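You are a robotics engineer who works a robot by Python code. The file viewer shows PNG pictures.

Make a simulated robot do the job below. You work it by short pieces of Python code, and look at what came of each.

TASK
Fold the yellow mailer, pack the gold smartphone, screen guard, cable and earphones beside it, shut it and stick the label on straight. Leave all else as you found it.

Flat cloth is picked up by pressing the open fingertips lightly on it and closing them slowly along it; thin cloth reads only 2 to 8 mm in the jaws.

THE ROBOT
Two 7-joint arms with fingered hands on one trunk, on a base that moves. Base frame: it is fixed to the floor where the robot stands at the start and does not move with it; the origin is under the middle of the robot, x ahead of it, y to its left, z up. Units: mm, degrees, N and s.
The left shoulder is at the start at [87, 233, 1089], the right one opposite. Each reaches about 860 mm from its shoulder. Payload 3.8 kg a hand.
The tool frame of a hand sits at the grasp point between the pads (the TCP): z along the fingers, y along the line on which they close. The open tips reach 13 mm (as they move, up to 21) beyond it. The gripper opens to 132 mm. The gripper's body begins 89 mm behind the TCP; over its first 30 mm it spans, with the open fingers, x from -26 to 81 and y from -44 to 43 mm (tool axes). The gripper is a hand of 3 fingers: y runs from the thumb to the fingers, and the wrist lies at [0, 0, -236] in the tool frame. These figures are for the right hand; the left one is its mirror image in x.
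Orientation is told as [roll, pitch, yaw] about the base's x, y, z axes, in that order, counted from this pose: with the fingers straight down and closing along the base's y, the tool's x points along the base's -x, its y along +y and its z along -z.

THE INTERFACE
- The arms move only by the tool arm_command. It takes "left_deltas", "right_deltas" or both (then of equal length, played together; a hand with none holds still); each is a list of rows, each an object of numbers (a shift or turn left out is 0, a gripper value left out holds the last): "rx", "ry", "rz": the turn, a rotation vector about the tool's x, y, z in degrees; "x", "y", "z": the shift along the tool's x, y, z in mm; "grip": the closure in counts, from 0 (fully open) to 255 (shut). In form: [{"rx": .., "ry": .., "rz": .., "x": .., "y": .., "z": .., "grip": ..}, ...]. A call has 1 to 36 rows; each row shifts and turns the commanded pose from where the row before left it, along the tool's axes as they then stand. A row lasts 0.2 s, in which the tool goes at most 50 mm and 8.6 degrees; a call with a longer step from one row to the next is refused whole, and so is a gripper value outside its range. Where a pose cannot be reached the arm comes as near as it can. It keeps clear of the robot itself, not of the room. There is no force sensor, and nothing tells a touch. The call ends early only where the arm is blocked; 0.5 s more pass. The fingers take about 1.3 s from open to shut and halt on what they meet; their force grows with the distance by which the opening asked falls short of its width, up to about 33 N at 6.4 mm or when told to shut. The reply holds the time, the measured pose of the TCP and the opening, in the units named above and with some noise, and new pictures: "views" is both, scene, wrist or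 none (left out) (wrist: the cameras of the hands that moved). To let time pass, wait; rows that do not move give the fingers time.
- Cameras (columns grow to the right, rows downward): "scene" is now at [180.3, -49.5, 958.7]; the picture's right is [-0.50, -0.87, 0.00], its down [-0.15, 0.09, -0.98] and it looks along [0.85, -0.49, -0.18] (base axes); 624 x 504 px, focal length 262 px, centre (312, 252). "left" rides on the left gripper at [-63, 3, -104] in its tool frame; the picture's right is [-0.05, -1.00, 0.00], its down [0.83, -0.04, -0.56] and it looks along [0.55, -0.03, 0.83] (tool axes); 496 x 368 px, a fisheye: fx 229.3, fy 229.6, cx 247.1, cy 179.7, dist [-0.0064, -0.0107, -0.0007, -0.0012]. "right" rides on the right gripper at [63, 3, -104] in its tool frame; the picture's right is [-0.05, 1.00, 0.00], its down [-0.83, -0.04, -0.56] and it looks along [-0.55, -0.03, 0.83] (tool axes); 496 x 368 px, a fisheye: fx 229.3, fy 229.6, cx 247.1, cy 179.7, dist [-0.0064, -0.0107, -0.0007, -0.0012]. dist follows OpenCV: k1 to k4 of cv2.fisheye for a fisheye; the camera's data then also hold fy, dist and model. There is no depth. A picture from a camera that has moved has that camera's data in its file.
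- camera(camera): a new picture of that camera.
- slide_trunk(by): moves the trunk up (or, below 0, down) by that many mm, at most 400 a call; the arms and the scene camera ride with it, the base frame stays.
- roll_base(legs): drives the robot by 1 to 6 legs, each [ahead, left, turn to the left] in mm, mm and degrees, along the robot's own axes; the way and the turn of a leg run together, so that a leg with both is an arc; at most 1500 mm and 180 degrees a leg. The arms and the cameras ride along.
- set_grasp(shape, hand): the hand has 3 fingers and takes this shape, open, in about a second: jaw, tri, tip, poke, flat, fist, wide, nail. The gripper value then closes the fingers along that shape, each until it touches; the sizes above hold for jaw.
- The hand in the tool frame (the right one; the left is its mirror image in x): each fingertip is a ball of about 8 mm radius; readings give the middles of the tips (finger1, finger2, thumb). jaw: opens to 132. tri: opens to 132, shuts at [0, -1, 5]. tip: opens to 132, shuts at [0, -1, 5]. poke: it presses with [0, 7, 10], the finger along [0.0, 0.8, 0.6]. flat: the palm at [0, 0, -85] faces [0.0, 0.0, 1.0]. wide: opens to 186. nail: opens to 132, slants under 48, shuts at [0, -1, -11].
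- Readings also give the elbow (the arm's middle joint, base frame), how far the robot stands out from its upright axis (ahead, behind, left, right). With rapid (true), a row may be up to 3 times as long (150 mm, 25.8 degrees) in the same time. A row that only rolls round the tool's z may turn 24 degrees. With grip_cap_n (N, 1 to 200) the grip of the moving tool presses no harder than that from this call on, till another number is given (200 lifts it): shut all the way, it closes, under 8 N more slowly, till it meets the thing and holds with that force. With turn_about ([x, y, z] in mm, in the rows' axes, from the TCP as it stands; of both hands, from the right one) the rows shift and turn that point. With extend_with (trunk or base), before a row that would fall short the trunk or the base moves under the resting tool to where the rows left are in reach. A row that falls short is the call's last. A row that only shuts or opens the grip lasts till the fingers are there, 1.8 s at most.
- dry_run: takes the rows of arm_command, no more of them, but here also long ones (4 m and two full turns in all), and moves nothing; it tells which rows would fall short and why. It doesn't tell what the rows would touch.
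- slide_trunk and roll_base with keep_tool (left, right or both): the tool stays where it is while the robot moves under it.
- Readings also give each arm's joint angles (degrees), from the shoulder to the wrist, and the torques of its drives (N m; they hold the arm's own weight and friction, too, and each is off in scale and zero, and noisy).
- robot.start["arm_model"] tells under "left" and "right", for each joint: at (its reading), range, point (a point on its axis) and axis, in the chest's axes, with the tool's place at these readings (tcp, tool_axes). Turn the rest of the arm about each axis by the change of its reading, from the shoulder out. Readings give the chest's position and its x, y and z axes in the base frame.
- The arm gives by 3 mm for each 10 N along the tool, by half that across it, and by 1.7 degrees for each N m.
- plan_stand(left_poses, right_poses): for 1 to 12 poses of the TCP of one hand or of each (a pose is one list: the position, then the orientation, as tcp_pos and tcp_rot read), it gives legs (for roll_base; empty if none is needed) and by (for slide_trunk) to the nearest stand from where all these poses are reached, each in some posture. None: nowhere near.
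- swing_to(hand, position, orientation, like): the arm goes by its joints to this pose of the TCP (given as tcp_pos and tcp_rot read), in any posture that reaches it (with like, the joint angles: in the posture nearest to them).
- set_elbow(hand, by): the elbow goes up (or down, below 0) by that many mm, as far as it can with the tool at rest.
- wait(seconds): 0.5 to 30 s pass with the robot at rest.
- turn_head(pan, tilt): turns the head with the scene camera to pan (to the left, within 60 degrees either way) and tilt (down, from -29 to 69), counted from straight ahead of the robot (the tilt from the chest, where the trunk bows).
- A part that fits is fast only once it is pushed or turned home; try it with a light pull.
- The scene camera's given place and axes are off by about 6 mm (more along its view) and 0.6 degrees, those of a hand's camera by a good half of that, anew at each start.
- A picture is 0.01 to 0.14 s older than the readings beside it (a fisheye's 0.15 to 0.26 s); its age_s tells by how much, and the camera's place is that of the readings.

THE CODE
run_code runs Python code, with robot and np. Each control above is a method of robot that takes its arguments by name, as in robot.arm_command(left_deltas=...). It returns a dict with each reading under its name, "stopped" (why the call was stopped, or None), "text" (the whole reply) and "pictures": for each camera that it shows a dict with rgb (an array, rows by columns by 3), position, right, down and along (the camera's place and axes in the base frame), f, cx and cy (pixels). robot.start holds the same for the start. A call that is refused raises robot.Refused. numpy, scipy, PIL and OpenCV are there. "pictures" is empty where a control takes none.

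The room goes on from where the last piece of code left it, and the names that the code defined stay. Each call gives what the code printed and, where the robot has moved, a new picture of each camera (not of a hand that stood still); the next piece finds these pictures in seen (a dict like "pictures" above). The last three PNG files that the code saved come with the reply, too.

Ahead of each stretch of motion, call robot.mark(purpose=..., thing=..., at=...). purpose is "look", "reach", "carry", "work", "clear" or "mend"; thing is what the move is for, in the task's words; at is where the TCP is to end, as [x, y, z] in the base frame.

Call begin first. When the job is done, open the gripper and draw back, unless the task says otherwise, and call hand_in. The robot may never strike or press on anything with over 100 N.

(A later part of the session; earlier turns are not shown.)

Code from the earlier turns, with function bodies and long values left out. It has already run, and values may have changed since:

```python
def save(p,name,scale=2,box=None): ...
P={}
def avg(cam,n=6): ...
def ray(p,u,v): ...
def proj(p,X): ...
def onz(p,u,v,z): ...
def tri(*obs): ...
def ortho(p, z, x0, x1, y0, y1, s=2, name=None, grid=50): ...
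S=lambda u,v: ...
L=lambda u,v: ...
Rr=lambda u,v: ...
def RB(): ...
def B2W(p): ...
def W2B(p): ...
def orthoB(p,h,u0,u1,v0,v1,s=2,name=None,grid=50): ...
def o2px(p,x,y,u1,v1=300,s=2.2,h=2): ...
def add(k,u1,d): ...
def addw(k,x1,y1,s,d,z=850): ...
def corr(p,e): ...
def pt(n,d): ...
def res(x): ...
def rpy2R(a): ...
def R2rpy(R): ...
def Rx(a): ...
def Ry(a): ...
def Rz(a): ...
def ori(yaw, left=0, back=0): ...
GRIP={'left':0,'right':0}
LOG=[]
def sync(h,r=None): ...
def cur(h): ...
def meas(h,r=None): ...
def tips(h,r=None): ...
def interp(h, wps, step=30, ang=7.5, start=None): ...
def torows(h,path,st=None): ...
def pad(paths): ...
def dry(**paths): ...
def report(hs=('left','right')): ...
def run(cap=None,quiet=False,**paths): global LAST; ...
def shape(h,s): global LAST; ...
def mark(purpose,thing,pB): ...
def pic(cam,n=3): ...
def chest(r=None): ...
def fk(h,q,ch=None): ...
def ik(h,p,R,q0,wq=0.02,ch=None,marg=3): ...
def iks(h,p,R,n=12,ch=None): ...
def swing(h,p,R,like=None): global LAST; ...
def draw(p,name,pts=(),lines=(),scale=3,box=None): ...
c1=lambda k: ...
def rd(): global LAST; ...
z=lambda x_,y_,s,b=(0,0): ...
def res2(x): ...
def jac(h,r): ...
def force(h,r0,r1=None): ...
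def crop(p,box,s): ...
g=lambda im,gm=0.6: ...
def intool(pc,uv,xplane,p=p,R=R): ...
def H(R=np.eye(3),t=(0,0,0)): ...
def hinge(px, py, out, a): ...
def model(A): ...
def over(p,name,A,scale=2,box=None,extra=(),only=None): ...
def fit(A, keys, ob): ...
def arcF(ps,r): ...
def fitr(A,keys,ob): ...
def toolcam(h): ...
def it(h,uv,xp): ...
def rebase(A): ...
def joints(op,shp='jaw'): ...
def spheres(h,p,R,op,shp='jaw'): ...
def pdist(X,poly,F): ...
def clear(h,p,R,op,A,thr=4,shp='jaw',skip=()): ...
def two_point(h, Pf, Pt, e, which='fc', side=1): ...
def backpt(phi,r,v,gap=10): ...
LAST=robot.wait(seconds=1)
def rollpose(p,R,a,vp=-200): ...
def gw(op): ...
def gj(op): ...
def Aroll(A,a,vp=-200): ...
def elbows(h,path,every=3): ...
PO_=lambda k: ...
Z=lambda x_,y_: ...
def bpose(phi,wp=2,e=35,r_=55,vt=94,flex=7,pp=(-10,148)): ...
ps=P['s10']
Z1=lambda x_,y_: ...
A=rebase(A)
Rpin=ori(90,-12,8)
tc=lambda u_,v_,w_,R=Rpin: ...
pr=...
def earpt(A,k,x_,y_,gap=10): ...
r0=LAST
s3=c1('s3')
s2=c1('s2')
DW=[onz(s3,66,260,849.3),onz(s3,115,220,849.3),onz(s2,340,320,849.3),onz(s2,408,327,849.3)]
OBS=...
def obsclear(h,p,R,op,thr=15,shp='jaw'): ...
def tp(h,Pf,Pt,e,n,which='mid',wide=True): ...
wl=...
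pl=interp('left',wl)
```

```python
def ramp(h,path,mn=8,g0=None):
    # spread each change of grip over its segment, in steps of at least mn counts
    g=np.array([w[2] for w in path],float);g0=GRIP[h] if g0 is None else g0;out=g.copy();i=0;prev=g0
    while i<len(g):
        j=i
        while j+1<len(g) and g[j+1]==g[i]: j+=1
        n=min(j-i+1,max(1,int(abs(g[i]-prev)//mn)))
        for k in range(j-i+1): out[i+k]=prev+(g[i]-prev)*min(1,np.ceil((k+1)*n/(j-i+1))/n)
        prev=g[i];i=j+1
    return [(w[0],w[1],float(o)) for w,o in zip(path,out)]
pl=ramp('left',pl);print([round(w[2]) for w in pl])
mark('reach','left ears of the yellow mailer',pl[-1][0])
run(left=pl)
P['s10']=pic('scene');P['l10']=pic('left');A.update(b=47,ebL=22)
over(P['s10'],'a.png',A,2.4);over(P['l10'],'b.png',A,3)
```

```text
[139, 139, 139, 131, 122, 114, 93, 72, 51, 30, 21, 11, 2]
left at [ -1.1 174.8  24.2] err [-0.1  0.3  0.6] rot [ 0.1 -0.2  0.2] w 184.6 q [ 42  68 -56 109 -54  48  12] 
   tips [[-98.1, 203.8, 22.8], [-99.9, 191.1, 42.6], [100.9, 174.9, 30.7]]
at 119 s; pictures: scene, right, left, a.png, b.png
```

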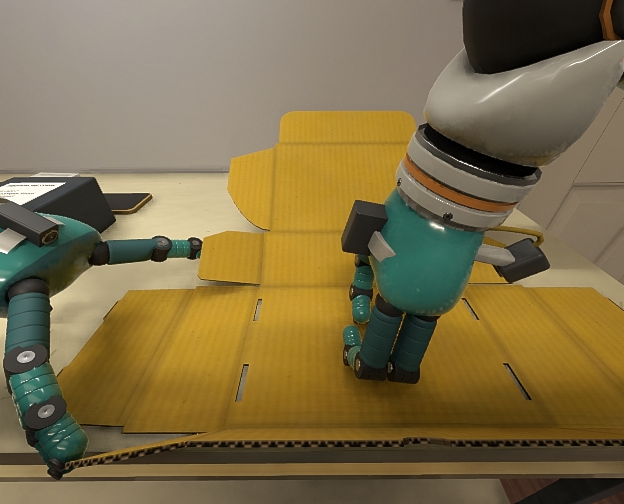

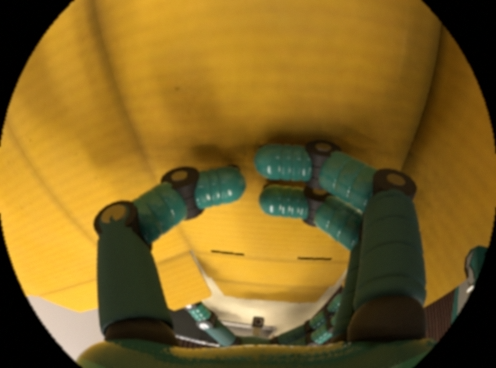

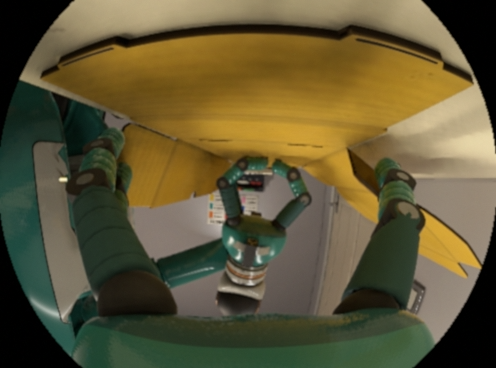

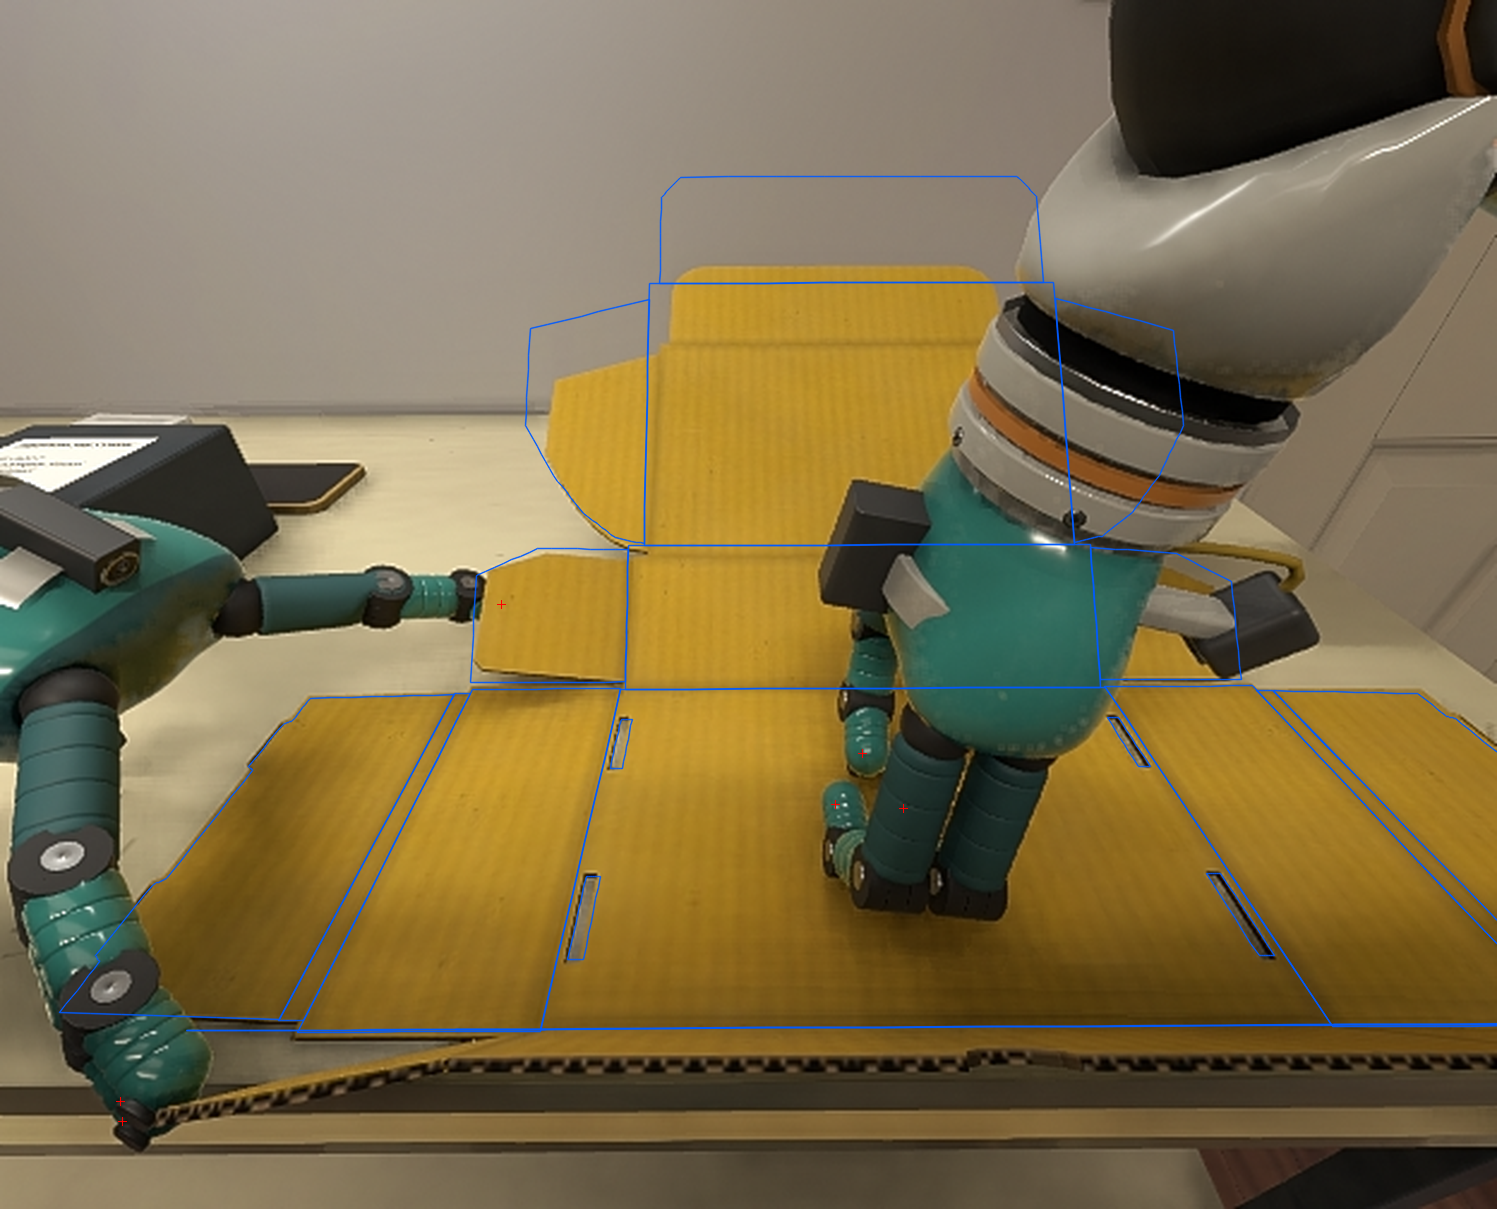

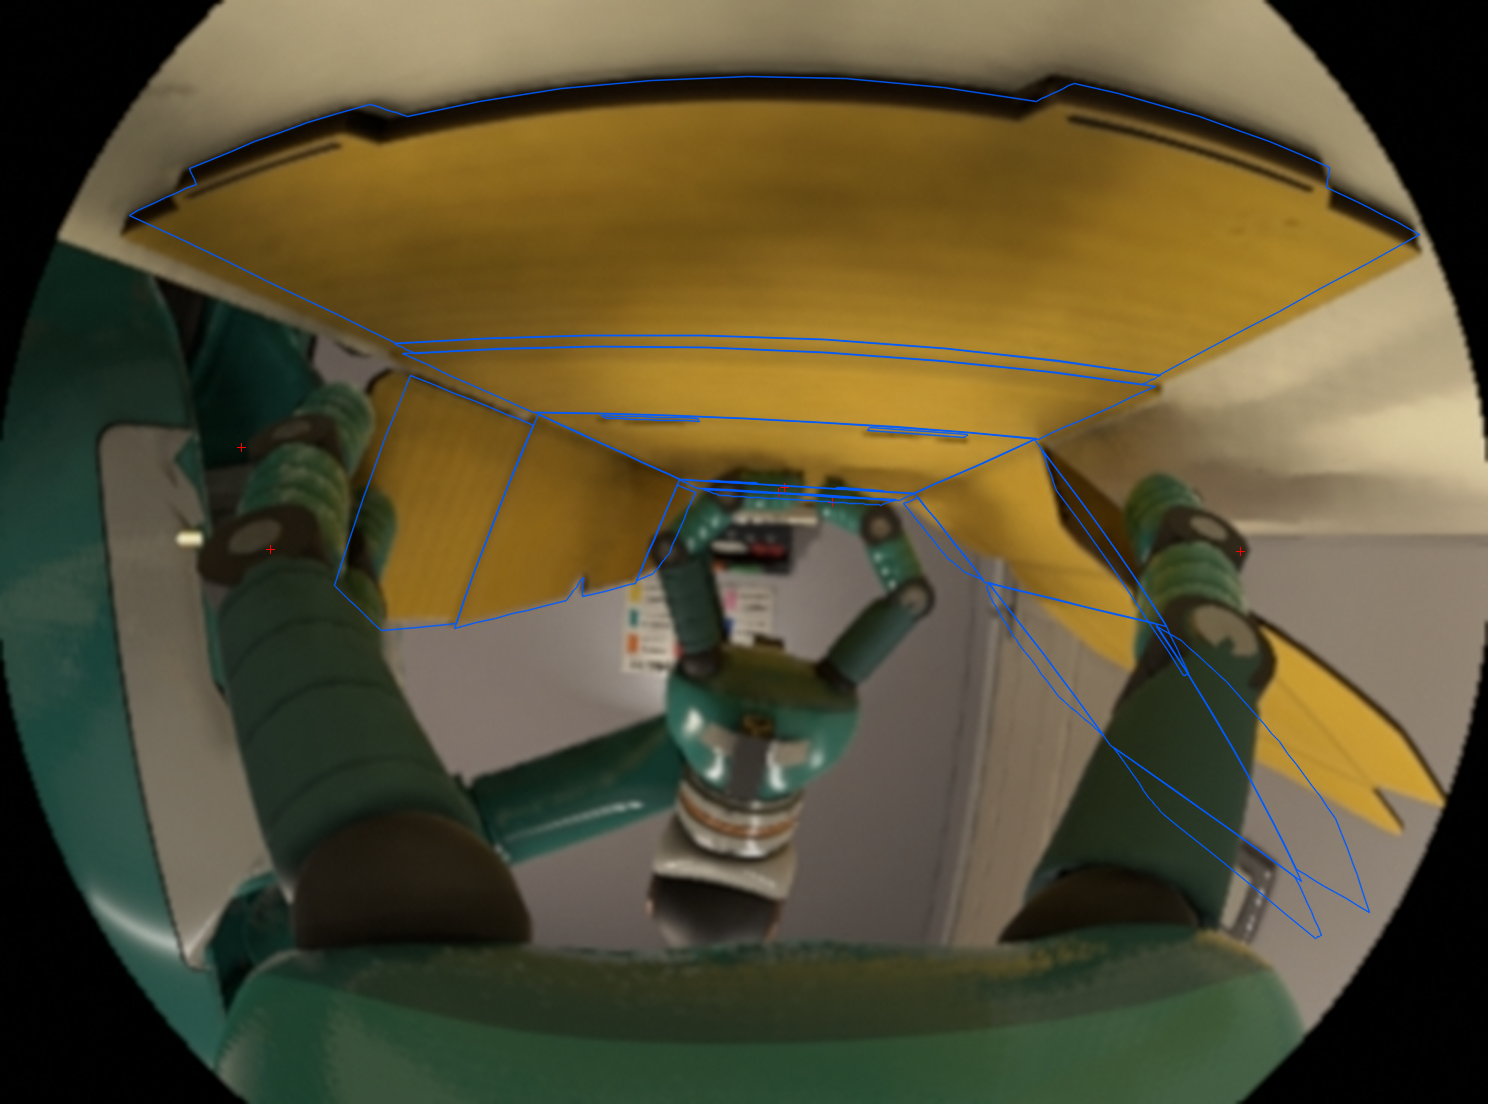

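```python
r=rd()
report()
for c in ['scene','left','right']:
    P[c+'N']=pic(c,3)
import inspect
print(A)
save(P['sceneN'],'a.png',2) if False else None
```

```text
left at [ -1.1 175.1  24. ] err [-0.1  0.6  0.4] rot [ 0.1 -0.2  0.2] w 184.9 q [ 42  68 -56 109 -54  48  12] 
   tips [[-99.7, 204.8, 22.3], [-101.5, 191.7, 43.0], [102.3, 174.4, 29.5]]
right at [ 8.  12.   3.9] err [ 1.3 -0.5 12.5] rot [-0.4 -0.5  0. ] w 5.3 q [  65   44  -69  122 -119   80   89] 
   tips [[-3.7, -1.9, 11.2], [-4.4, 22.8, 15.8], [18.1, 9.8, 17.7]]
{'u': 0, 'v': 0, 'th': 0, 'w': 0, 'roll': 0, 'pitch': 0, 'f': np.float64(69.75242642850922), 'b': 47, 'lid': np.float64(-0.9371980680706707), 'tuck': 0, 'efL': 0, 'efR': 0, 'ebL': 22, 'ebR': np.float64(-0.18437293932778084), 'oL': 0, 'oR': 0, 'sL': 0, 'sR': 0, 'iL': 0, 'iR': 0, 'dL': np.float64(2.9112307132495956), 'dR': np.float64(-0.1800402664139274)}
at 120 s; pictures: scene
```

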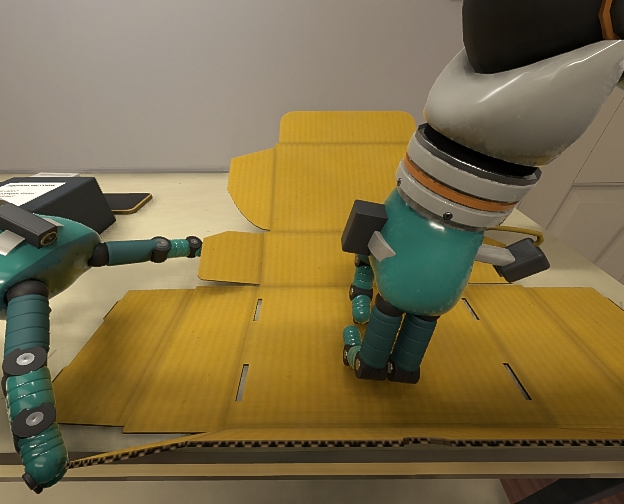

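```python
save(P['sceneN'],'a.png',2)
save(P['leftN'],'b.png',2)
save(P['rightN'],'c.png',2)
```

```text
at 120 s; pictures: a.png, b.png, c.png
```

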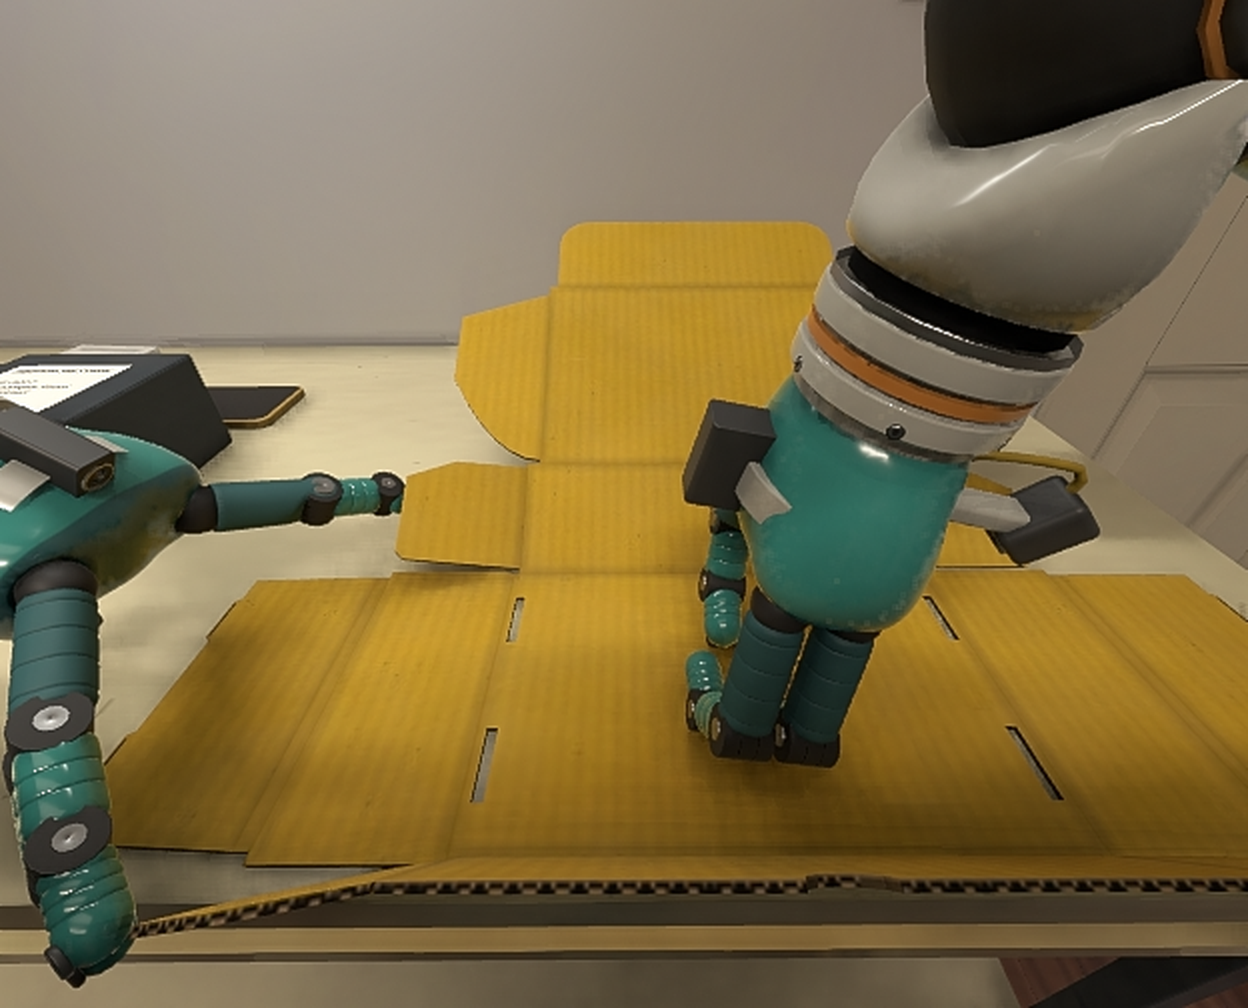

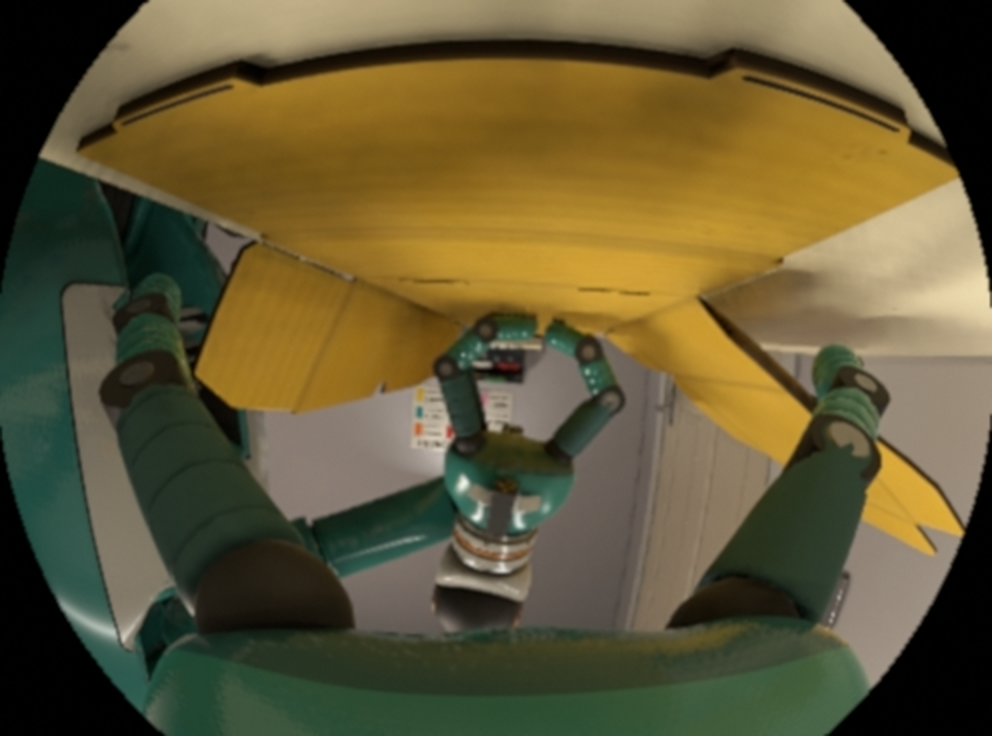

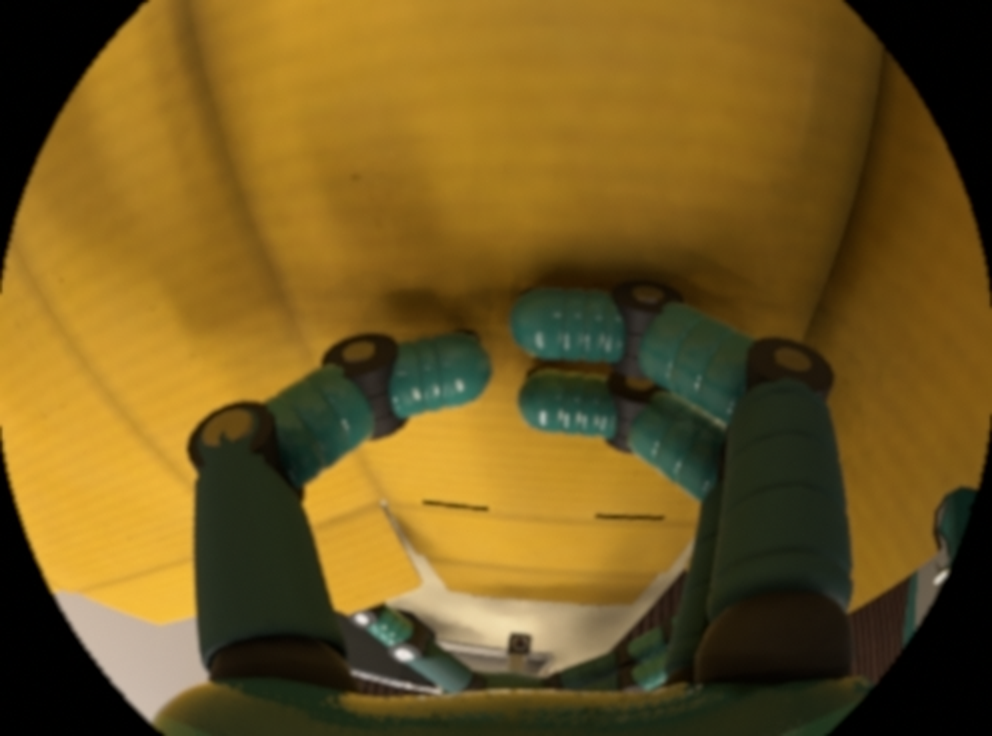

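```python
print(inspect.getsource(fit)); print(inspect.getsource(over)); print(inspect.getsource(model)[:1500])
A['b']=37
over(P['sceneN'],'a.png',A,2)
over(P['leftN'],'b.png',A,2)
```

```text
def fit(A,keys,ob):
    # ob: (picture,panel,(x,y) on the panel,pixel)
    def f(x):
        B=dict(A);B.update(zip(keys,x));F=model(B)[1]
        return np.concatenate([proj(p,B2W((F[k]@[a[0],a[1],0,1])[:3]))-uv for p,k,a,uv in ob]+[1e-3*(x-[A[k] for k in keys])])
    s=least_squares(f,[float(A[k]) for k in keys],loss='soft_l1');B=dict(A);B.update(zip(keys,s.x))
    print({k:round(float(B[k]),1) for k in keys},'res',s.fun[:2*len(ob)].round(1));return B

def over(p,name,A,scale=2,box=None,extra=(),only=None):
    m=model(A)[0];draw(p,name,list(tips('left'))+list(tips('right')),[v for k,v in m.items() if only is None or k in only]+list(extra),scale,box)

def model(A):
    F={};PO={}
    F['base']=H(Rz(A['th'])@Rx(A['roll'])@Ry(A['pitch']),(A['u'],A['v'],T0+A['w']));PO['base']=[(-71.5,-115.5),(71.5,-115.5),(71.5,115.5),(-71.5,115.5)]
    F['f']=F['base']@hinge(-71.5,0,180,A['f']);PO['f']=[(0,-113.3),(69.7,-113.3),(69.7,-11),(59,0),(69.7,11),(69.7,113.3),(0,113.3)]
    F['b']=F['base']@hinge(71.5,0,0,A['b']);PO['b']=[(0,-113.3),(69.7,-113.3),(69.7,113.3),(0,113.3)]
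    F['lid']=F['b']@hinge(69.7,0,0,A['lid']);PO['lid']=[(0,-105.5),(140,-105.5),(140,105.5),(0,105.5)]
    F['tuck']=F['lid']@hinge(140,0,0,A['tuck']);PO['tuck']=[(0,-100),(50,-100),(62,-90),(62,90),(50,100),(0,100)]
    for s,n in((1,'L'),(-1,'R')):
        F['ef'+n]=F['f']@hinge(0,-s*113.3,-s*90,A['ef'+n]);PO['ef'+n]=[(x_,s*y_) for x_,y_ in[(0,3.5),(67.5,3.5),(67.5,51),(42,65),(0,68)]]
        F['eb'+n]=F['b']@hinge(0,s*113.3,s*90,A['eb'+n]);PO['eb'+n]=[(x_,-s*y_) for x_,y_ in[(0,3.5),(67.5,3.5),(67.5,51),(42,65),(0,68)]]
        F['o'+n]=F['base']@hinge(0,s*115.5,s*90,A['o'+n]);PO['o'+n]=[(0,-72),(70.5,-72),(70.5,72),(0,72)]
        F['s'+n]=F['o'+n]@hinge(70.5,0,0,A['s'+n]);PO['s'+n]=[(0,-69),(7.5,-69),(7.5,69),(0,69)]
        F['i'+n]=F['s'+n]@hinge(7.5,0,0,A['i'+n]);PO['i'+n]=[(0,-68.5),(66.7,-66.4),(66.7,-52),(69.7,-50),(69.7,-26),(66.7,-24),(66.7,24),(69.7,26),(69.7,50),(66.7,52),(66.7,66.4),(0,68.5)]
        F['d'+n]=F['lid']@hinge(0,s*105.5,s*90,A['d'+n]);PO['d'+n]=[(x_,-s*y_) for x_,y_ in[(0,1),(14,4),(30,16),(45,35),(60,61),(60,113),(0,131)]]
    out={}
at 120 s; pictures: a.png, b.png
```

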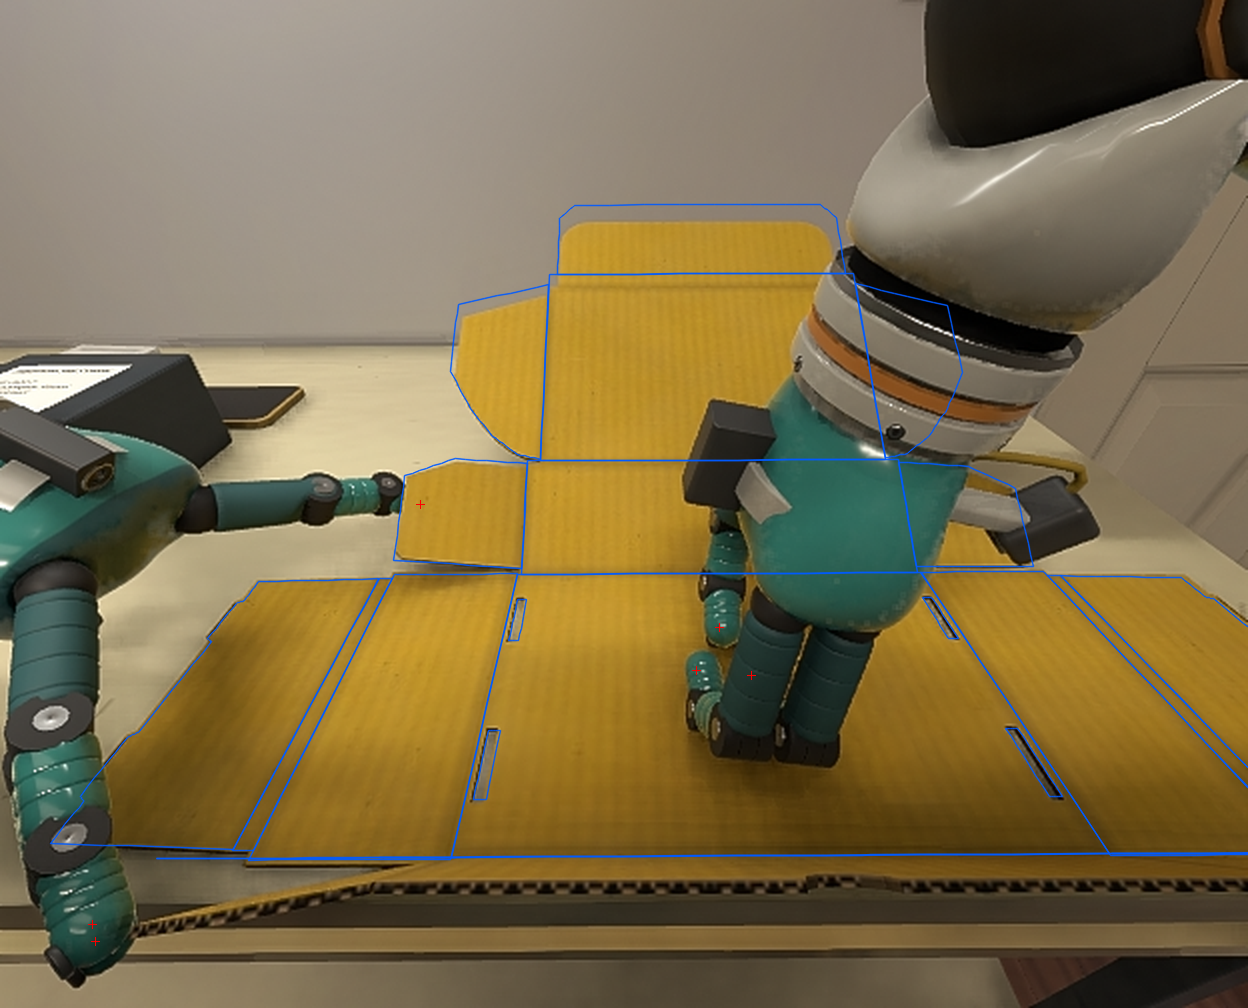

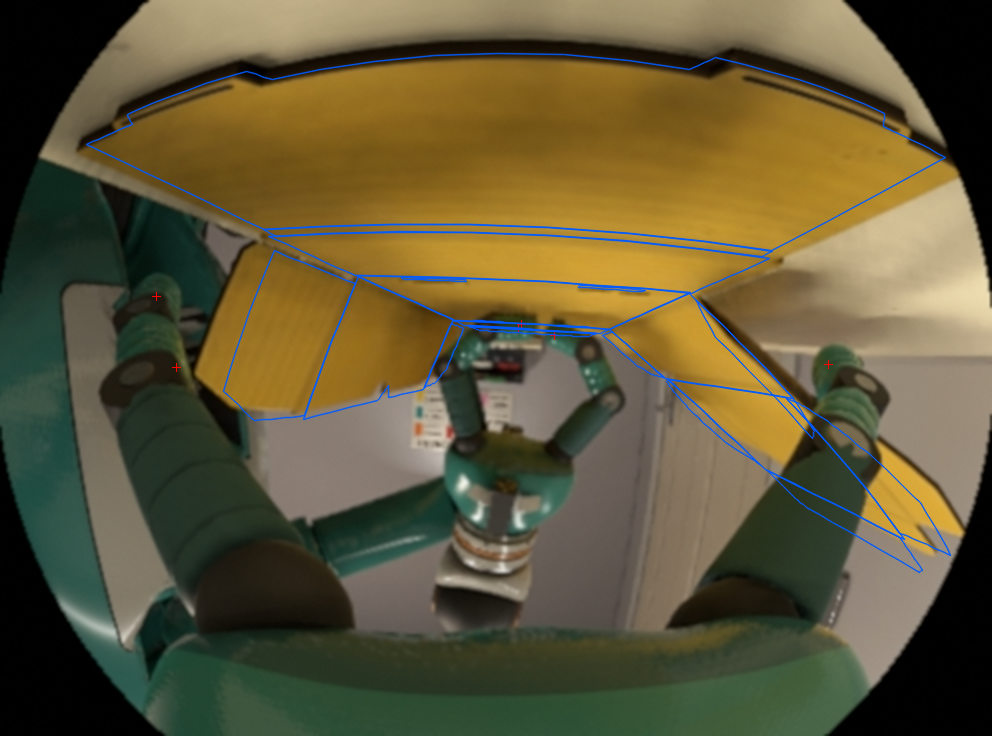

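```python
L=P['leftN'];S=P['sceneN']
ob=[(L,'efL',(67.5,3.5),np.array([246,245])/2),(L,'efL',(67.5,51),np.array([199,373])/2),(L,'efL',(42,65),np.array([229,406])/2),
(S,'tuck',(0,100),np.array([558,288])/2),(S,'lid',(140,105.5),np.array([549,288])/2),(S,'b',(69.7,113.3),np.array([528,463])/2),(S,'ebL',(67.5,-3.5),np.array([397,558])/2),(S,'ebL',(67.5,-51),np.array([407,476])/2)]
A=fit(A,['efL','b','lid','ebL'],ob)
print(clear('left',*cur('left'),185,A,8,'wide'))
print(model(A)[0]['efL'].round(1), model(A)[0]['ebL'].round(1))
print(cur('left'))
for op in (186,150,120,90,60,30,0): print(op,joints(op,'wide').round(0).tolist(), joints(min(op,132),'jaw').round(0).tolist())
```

```text
{'efL': -11.7, 'b': 32.9, 'lid': -0.4, 'ebL': 19.1} res [-0.  -3.4 -0.3 -0.4  5.1  1.7  0.4 -0.1  1.1 -0.1 -0.   0.1 -1.6 -0.2 -0.1  0.3]
{'fbtip:efL': 4, 'thtip:ebL': 4, 'thL0:ebL': -1, 'thL1:ebL': 4}
[[ -72.7  113.3    5.3]
 [ -85.5  179.4    0.6]
 [-102.   179.4   45.1]
 [-102.   154.4   60. ]
 [ -95.   113.3   65.8]
 [ -72.7  113.3    5.3]] [[ 74.4 113.3   3.9]
 [ 62.5 177.1  22.4]
 [102.4 177.1  48.2]
 [118.6 153.   48.8]
 [128.6 113.3  38.9]
 [ 74.4 113.3   3.9]]
(array([ -1. , 174.6,  23.6]), array([[-0. , -1. , -0.1],
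       [-0.5,  0.1, -0.8],
       [ 0.8,  0. , -0.5]]))
186 [[102.0, -13.0], [88.0, -35.0], [65.0, -61.0], [32.0, -90.0]] [[74.0, 5.0], [72.0, -17.0], [59.0, -49.0], [32.0, -90.0]]
150 [[83.0, -1.0], [77.0, -23.0], [61.0, -53.0], [32.0, -90.0]] [[74.0, 5.0], [72.0, -17.0], [59.0, -49.0], [32.0, -90.0]]
120 [[68.0, 5.0], [68.0, -17.0], [59.0, -49.0], [32.0, -90.0]] [[68.0, 5.0], [68.0, -17.0], [59.0, -49.0], [32.0, -90.0]]
90 [[53.0, 5.0], [60.0, -16.0], [60.0, -49.0], [32.0, -90.0]] [[53.0, 5.0], [60.0, -16.0], [60.0, -49.0], [32.0, -90.0]]
60 [[38.0, 5.0], [50.0, -14.0], [57.0, -48.0], [32.0, -90.0]] [[38.0, 5.0], [50.0, -14.0], [57.0, -48.0], [32.0, -90.0]]
30 [[23.0, 5.0], [36.0, -14.0], [48.0, -46.0], [32.0, -90.0]] [[23.0, 5.0], [36.0, -14.0], [48.0, -46.0], [32.0, -90.0]]
0 [[8.0, 4.0], [21.0, -14.0], [37.0, -44.0], [32.0, -90.0]] [[8.0, 4.0], [21.0, -14.0], [37.0, -44.0], [32.0, -90.0]]
at 120 s; pictures: none, as the robot has not moved
```

```python
def earwp(h,tf,tb,e,n,xf=50,xb=50,yf=33,yb=33,gf=11,gb=11):
    s='L' if h=='left' else 'R';B=dict(A);B['ef'+s]=tf;B['eb'+s]=tb
    Pf=earpt(B,'ef'+s,xf,yf,gf);Pt=earpt(B,'eb'+s,xb,yb,gb)
    w=tp(h,Pf,Pt,e,n);op=186*(1-w[2]/255)
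    print(tf,tb,'Pf',Pf.round(),'Pt',Pt.round(),'TCP',w[0].round(),'op',round(op),'z',w[1][:,2].round(2),clear(h,w[0],w[1],op,B,3,'wide'),obsclear(h,w[0],w[1],op,15,'wide'))
    return w
p0,R0_=cur('left')
W=[(p0+[-20,0,4],R0_,2,2)]
W.append(earwp('left',-10,52,28,2,xf=56,yf=36,xb=50,yb=36))
for tf,tb,n in[(20,62,3),(50,75,3),(80,90,3),(110,112,2),(135,135,2)]:
    W.append(earwp('left',tf,tb,24,n,xf=50,yf=36,yb=36))
path=ramp('left',interp('left',W))
dry(left=path);elbows('left',path,4)
print(tips('right'),spheres('right',*meas('right'),5,'nail')[1][-7:].round())
```

```text
-10 52 Pf [-103.  167.   29.] Pt [ 84. 153.  49.] TCP [-10. 152.  35.] op 173 z [-0.  -0.9 -0.5] {'fctip:efL': 3, 'fcL0:efL': -5, 'fcL1:efL': 1, 'fbtip:efL': 1, 'fbL0:efL': -8, 'fbL1:efL': -3, 'thtip:ebL': 1} {}
20 62 Pf [-78. 164.  38.] Pt [ 81. 146.  54.] TCP [  2. 156.  47.] op 144 z [-0.1 -0.9 -0.4] {'fcL0:efL': 3, 'fbtip:efL': -3, 'fbL0:efL': -5, 'fbL1:efL': -6, 'thtip:ebL': 1} {}
50 75 Pf [-55. 154.  47.] Pt [ 77. 137.  60.] TCP [ 12. 150.  55.] op 117 z [-0.1 -0.9 -0.4] {'fbtip:efL': -4, 'fbL0:efL': 0, 'thtip:ebL': 1} {}
80 90 Pf [-40. 133.  52.] Pt [ 75. 124.  64.] TCP [ 18. 133.  60.] op 99 z [-0.  -0.9 -0.4] {'fbtip:efL': -4, 'fbL0:efL': 2, 'thtip:ebL': 1} {}
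110 112 Pf [-36. 107.  53.] Pt [ 74. 105.  64.] TCP [ 19. 110.  61.] op 95 z [ 0.  -0.9 -0.4] {'fbtip:efL': -3, 'fbL0:efL': 2, 'thtip:ebL': 1} {}
135 135 Pf [-43.  86.  51.] Pt [78. 86. 58.] TCP [17. 90. 56.] op 106 z [ 0.  -0.9 -0.4] {'fctip:efL': 2, 'fbtip:efL': 0, 'thtip:ebL': 1} {}
every row is in reach
left fingertips at the last pose, as now bent (base frame): [[471.0, -271.0, 894.0], [470.0, -281.0, 916.0], [671.0, -247.0, 918.0]]
0 [ 41  69 -56 111 -55  47  13] 0.0 elbow [-186.  572.  241.] wrist [ 18. 371. 154.]
4 [ 35  67 -52 113 -53  41   6] 0.0 elbow [-200.  572.  222.] wrist [  1. 364. 145.]
8 [ 37  65 -49 109 -49  47   2] 0.0 elbow [-190.  564.  215.] wrist [ 25. 367. 148.]
12 [ 39  64 -51 110 -52  42   8] 0.0 elbow [-180.  559.  216.] wrist [ 24. 349. 156.]
16 [ 44  61 -58 114 -59  31  20] 0.0 elbow [-159.  544.  213.] wrist [ 12. 306. 152.]
[[-3.7 -1.9 11.2]
 [-4.4 22.8 15.8]
 [18.1  9.8 17.7]] [[-15. -20. 157.]
 [-20. -26. 188.]
 [-27. -35. 233.]
 [-11. -76.  99.]
 [-12. -52. 106.]
 [ -8.  23. 117.]
 [-11.  20. 135.]]
at 120 s; pictures: scene
```

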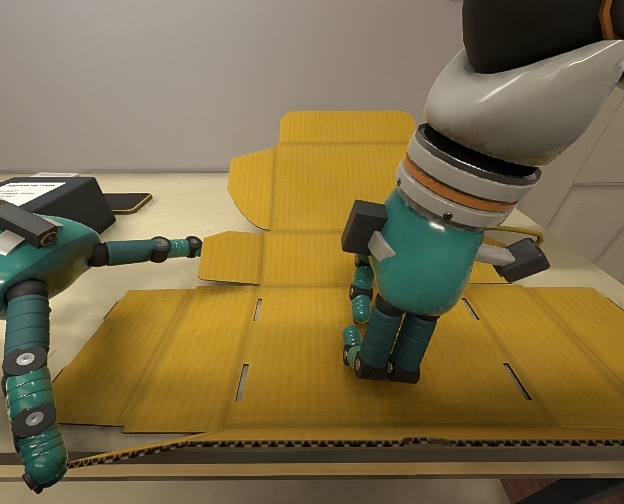

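```python
W=[(p0+[-21,0,4],R0_,2,2)]
w=earwp('left',-18,50,28,2,xf=56,yf=34,xb=50,yb=36);W.append((w[0],w[1],2 if w[2]<12 else w[2],2))
for tf,tb,n in[(20,62,3),(50,75,3),(80,90,3)]:
    W.append(earwp('left',tf,tb,24,n,xf=50,yf=32,yb=36))
path=ramp('left',interp('left',W))
mark('work','left ears of the yellow mailer',W[-1][0])
r=run(left=path)
P['e1']=pic('scene',2);P['e1l']=pic('left',2)
```

```text
-18 50 Pf [-109.  163.   24.] Pt [ 85. 154.  48.] TCP [-12. 149.  31.] op 180 z [ 0.  -0.9 -0.5] {'fctip:efL': 2, 'fcL0:efL': -6, 'fcL1:efL': 1, 'fbtip:efL': 1, 'fbL0:efL': -7, 'fbL1:efL': -1, 'thtip:ebL': 1, 'thL0:ebL': 3} {}
20 62 Pf [-76. 164.  34.] Pt [ 81. 146.  54.] TCP [  2. 156.  45.] op 143 z [-0.1 -0.9 -0.4] {'fcL0:efL': 3, 'fbtip:efL': -2, 'fbL0:efL': -4, 'fbL1:efL': -6, 'thtip:ebL': 1} {}
50 75 Pf [-53. 154.  43.] Pt [ 77. 137.  60.] TCP [ 12. 150.  53.] op 117 z [-0.1 -0.9 -0.4] {'fbtip:efL': -4, 'fbL0:efL': 0, 'thtip:ebL': 1} {}
80 90 Pf [-38. 133.  48.] Pt [ 75. 124.  64.] TCP [ 18. 133.  58.] op 98 z [-0.  -0.9 -0.4] {'fbtip:efL': -4, 'fbL0:efL': 2, 'thtip:ebL': 1} {}
left at [ 16.9 133.5  59.1] err [-1.3  0.4  1.1] rot [ 0.1 -0.4  0. ] w 158.7 q [ 38  64 -51 111 -53  40   6] 
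   tips [[-63.0, 144.8, 36.9], [-71.3, 139.5, 60.1], [97.9, 127.8, 71.1]]
at 123 s; pictures: scene, left
```

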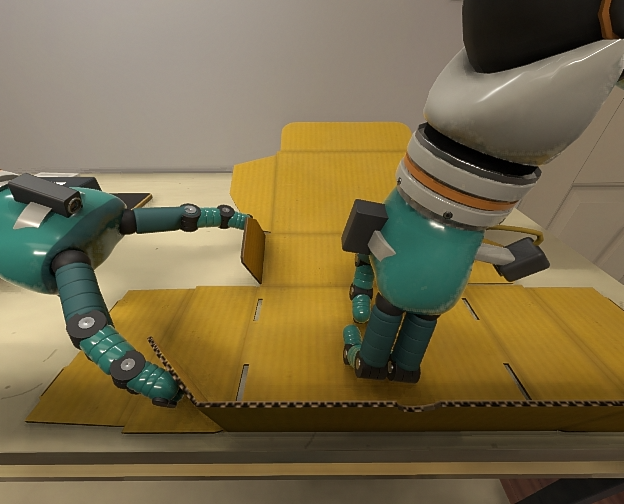

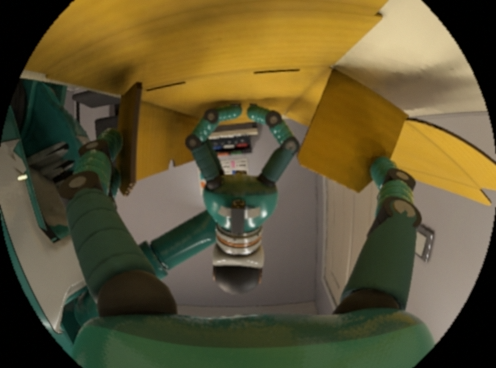

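```python
rd();report()
P['e1']=pic('scene',3);P['e1l']=pic('left',3)
over(P['e1'],'a.png',A,2);over(P['e1l'],'b.png',A,2,only=['base'])
```

```text
left at [ 16.9 133.7  59.4] err [-1.4  0.5  1.4] rot [ 0.2 -0.4  0.2] w 154.1 q [ 38  64 -51 111 -53  41   6] 
   tips [[-62.8, 144.8, 37.8], [-71.6, 137.7, 59.8], [97.8, 128.0, 71.4]]
right at [ 8.5 12.   4.1] err [ 1.8 -0.5 12.7] rot [-0.5 -0.5  0. ] w 5.7 q [  65   44  -68  122 -119   80   89] 
   tips [[-3.2, -1.9, 11.5], [-3.9, 22.8, 16.0], [18.7, 9.8, 17.9]]
at 124 s; pictures: scene, a.png, b.png
```

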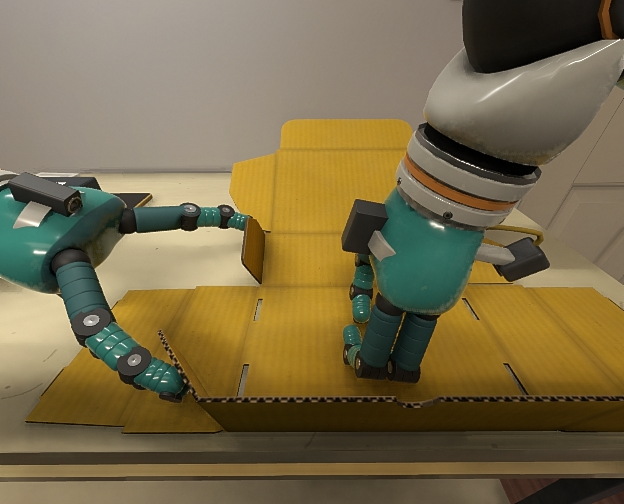

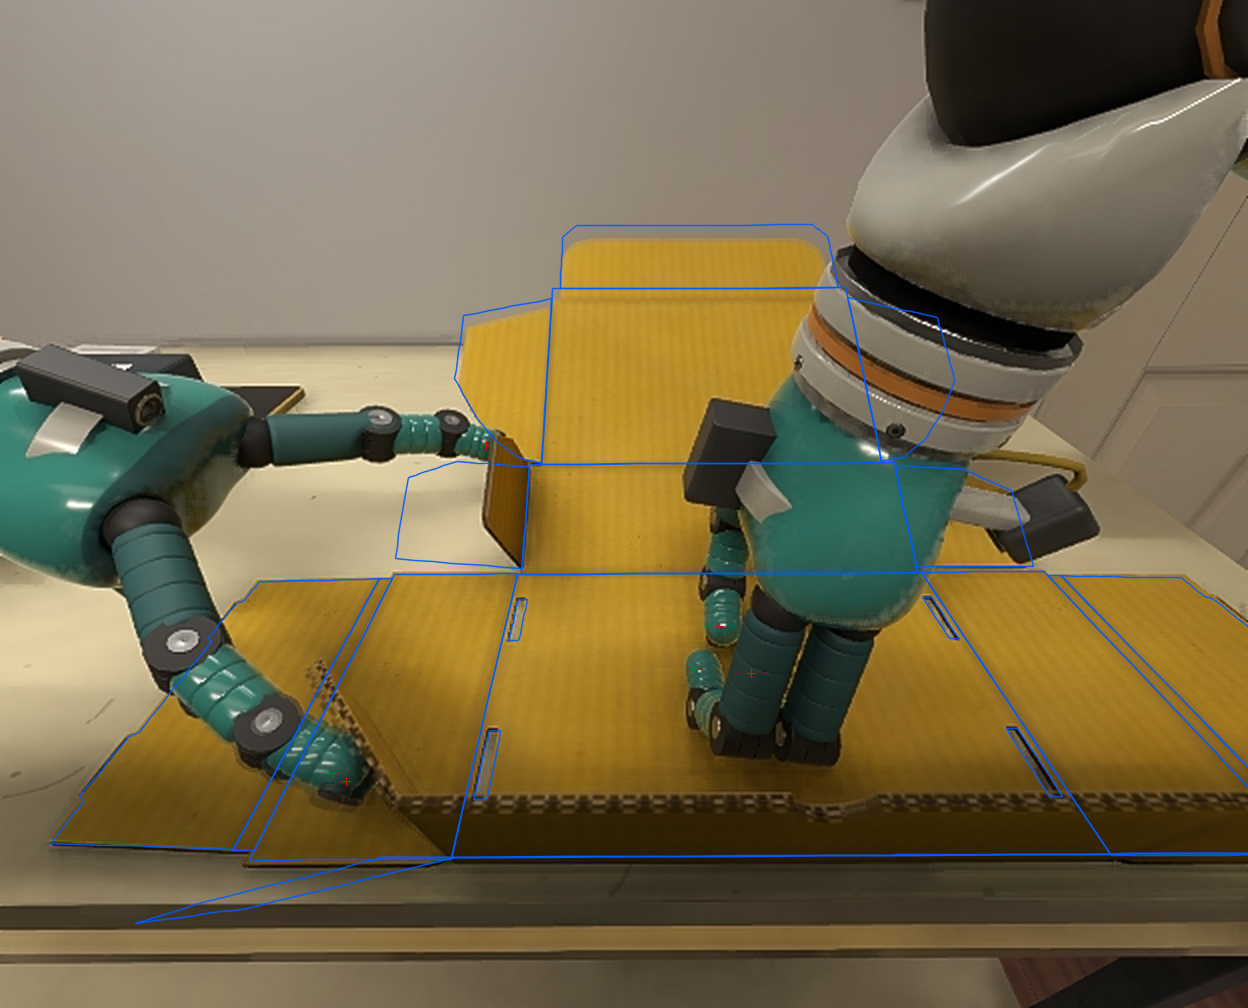

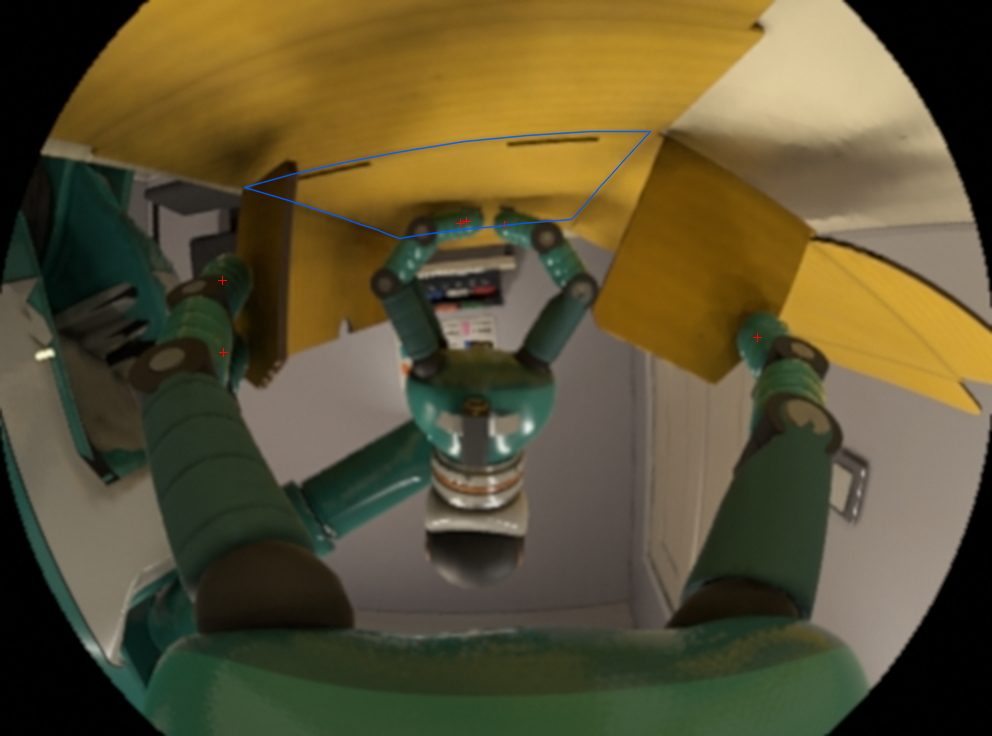

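```python
print(LAST['text'])
r=robot.camera(camera='scene');print(r['text'])
P['e1']=pic('scene',1);P['e1l']=pic('left',1)
save(P['e1'],'a.png',2);save(P['e1l'],'b.png',2)
print([ (i,l['text'][:80]) for i,l in enumerate(LOG) if 'cap' in l['text']][-5:])
```

```text
t: 123.5
left_tcp_pos: [565.8, -231.4, 908.7]
left_tcp_rot: [-18.8, 64.3, 76.2]
left_width: 154.1
left_shape: wide
left_fingertips: [[-11.4, 82.5, -0.6], [12.6, 87.6, -3.1], [0.4, -82.0, -0.5]]
left_joint angles: [38.4, 64.0, -50.7, 111.2, -52.7, 40.6, 6.4]
left_joint torques: [11.5, 7.74, 5.92, 2.57, 0.55, -0.34, -0.02]
left_elbow: [312.6, 165.6, 1057.7]
right_tcp_pos: [573.3, -353.1, 853.4]
right_tcp_rot: [-8.5, -11.5, 97.6]
right_width: 5.7
right_shape: nail
right_fingertips: [[12.1, 10.1, -11.6], [-13.0, 10.8, -11.2], [-0.6, -12.1, -12.3]]
right_joint angles: [65.0, 43.9, -68.5, 121.7, -119.0, 80.2, 89.1]
right_joint torques: [4.98, 2.39, -1.34, -1.66, 0.25, -0.23, 0.07]
right_elbow: [547.9, -702.1, 1082.7]
trunk travel left (down, up): [-482.0, -1.0]
robot x, y, heading: [210.4, -349.7, 6.9]
stands out: [458.0, 280.0, 576.0, 450.0]
chest position: [194.5, -356.0, 1184.4]
chest axes: [[0.9855, 0.1243, -0.1151], [-0.1252, 0.9921, -0.0001], [0.1142, 0.0145, 0.9933]]
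head pan, tilt: [-0.1, 36.1]
taken
[]
at 124 s; pictures: a.png, b.png
```

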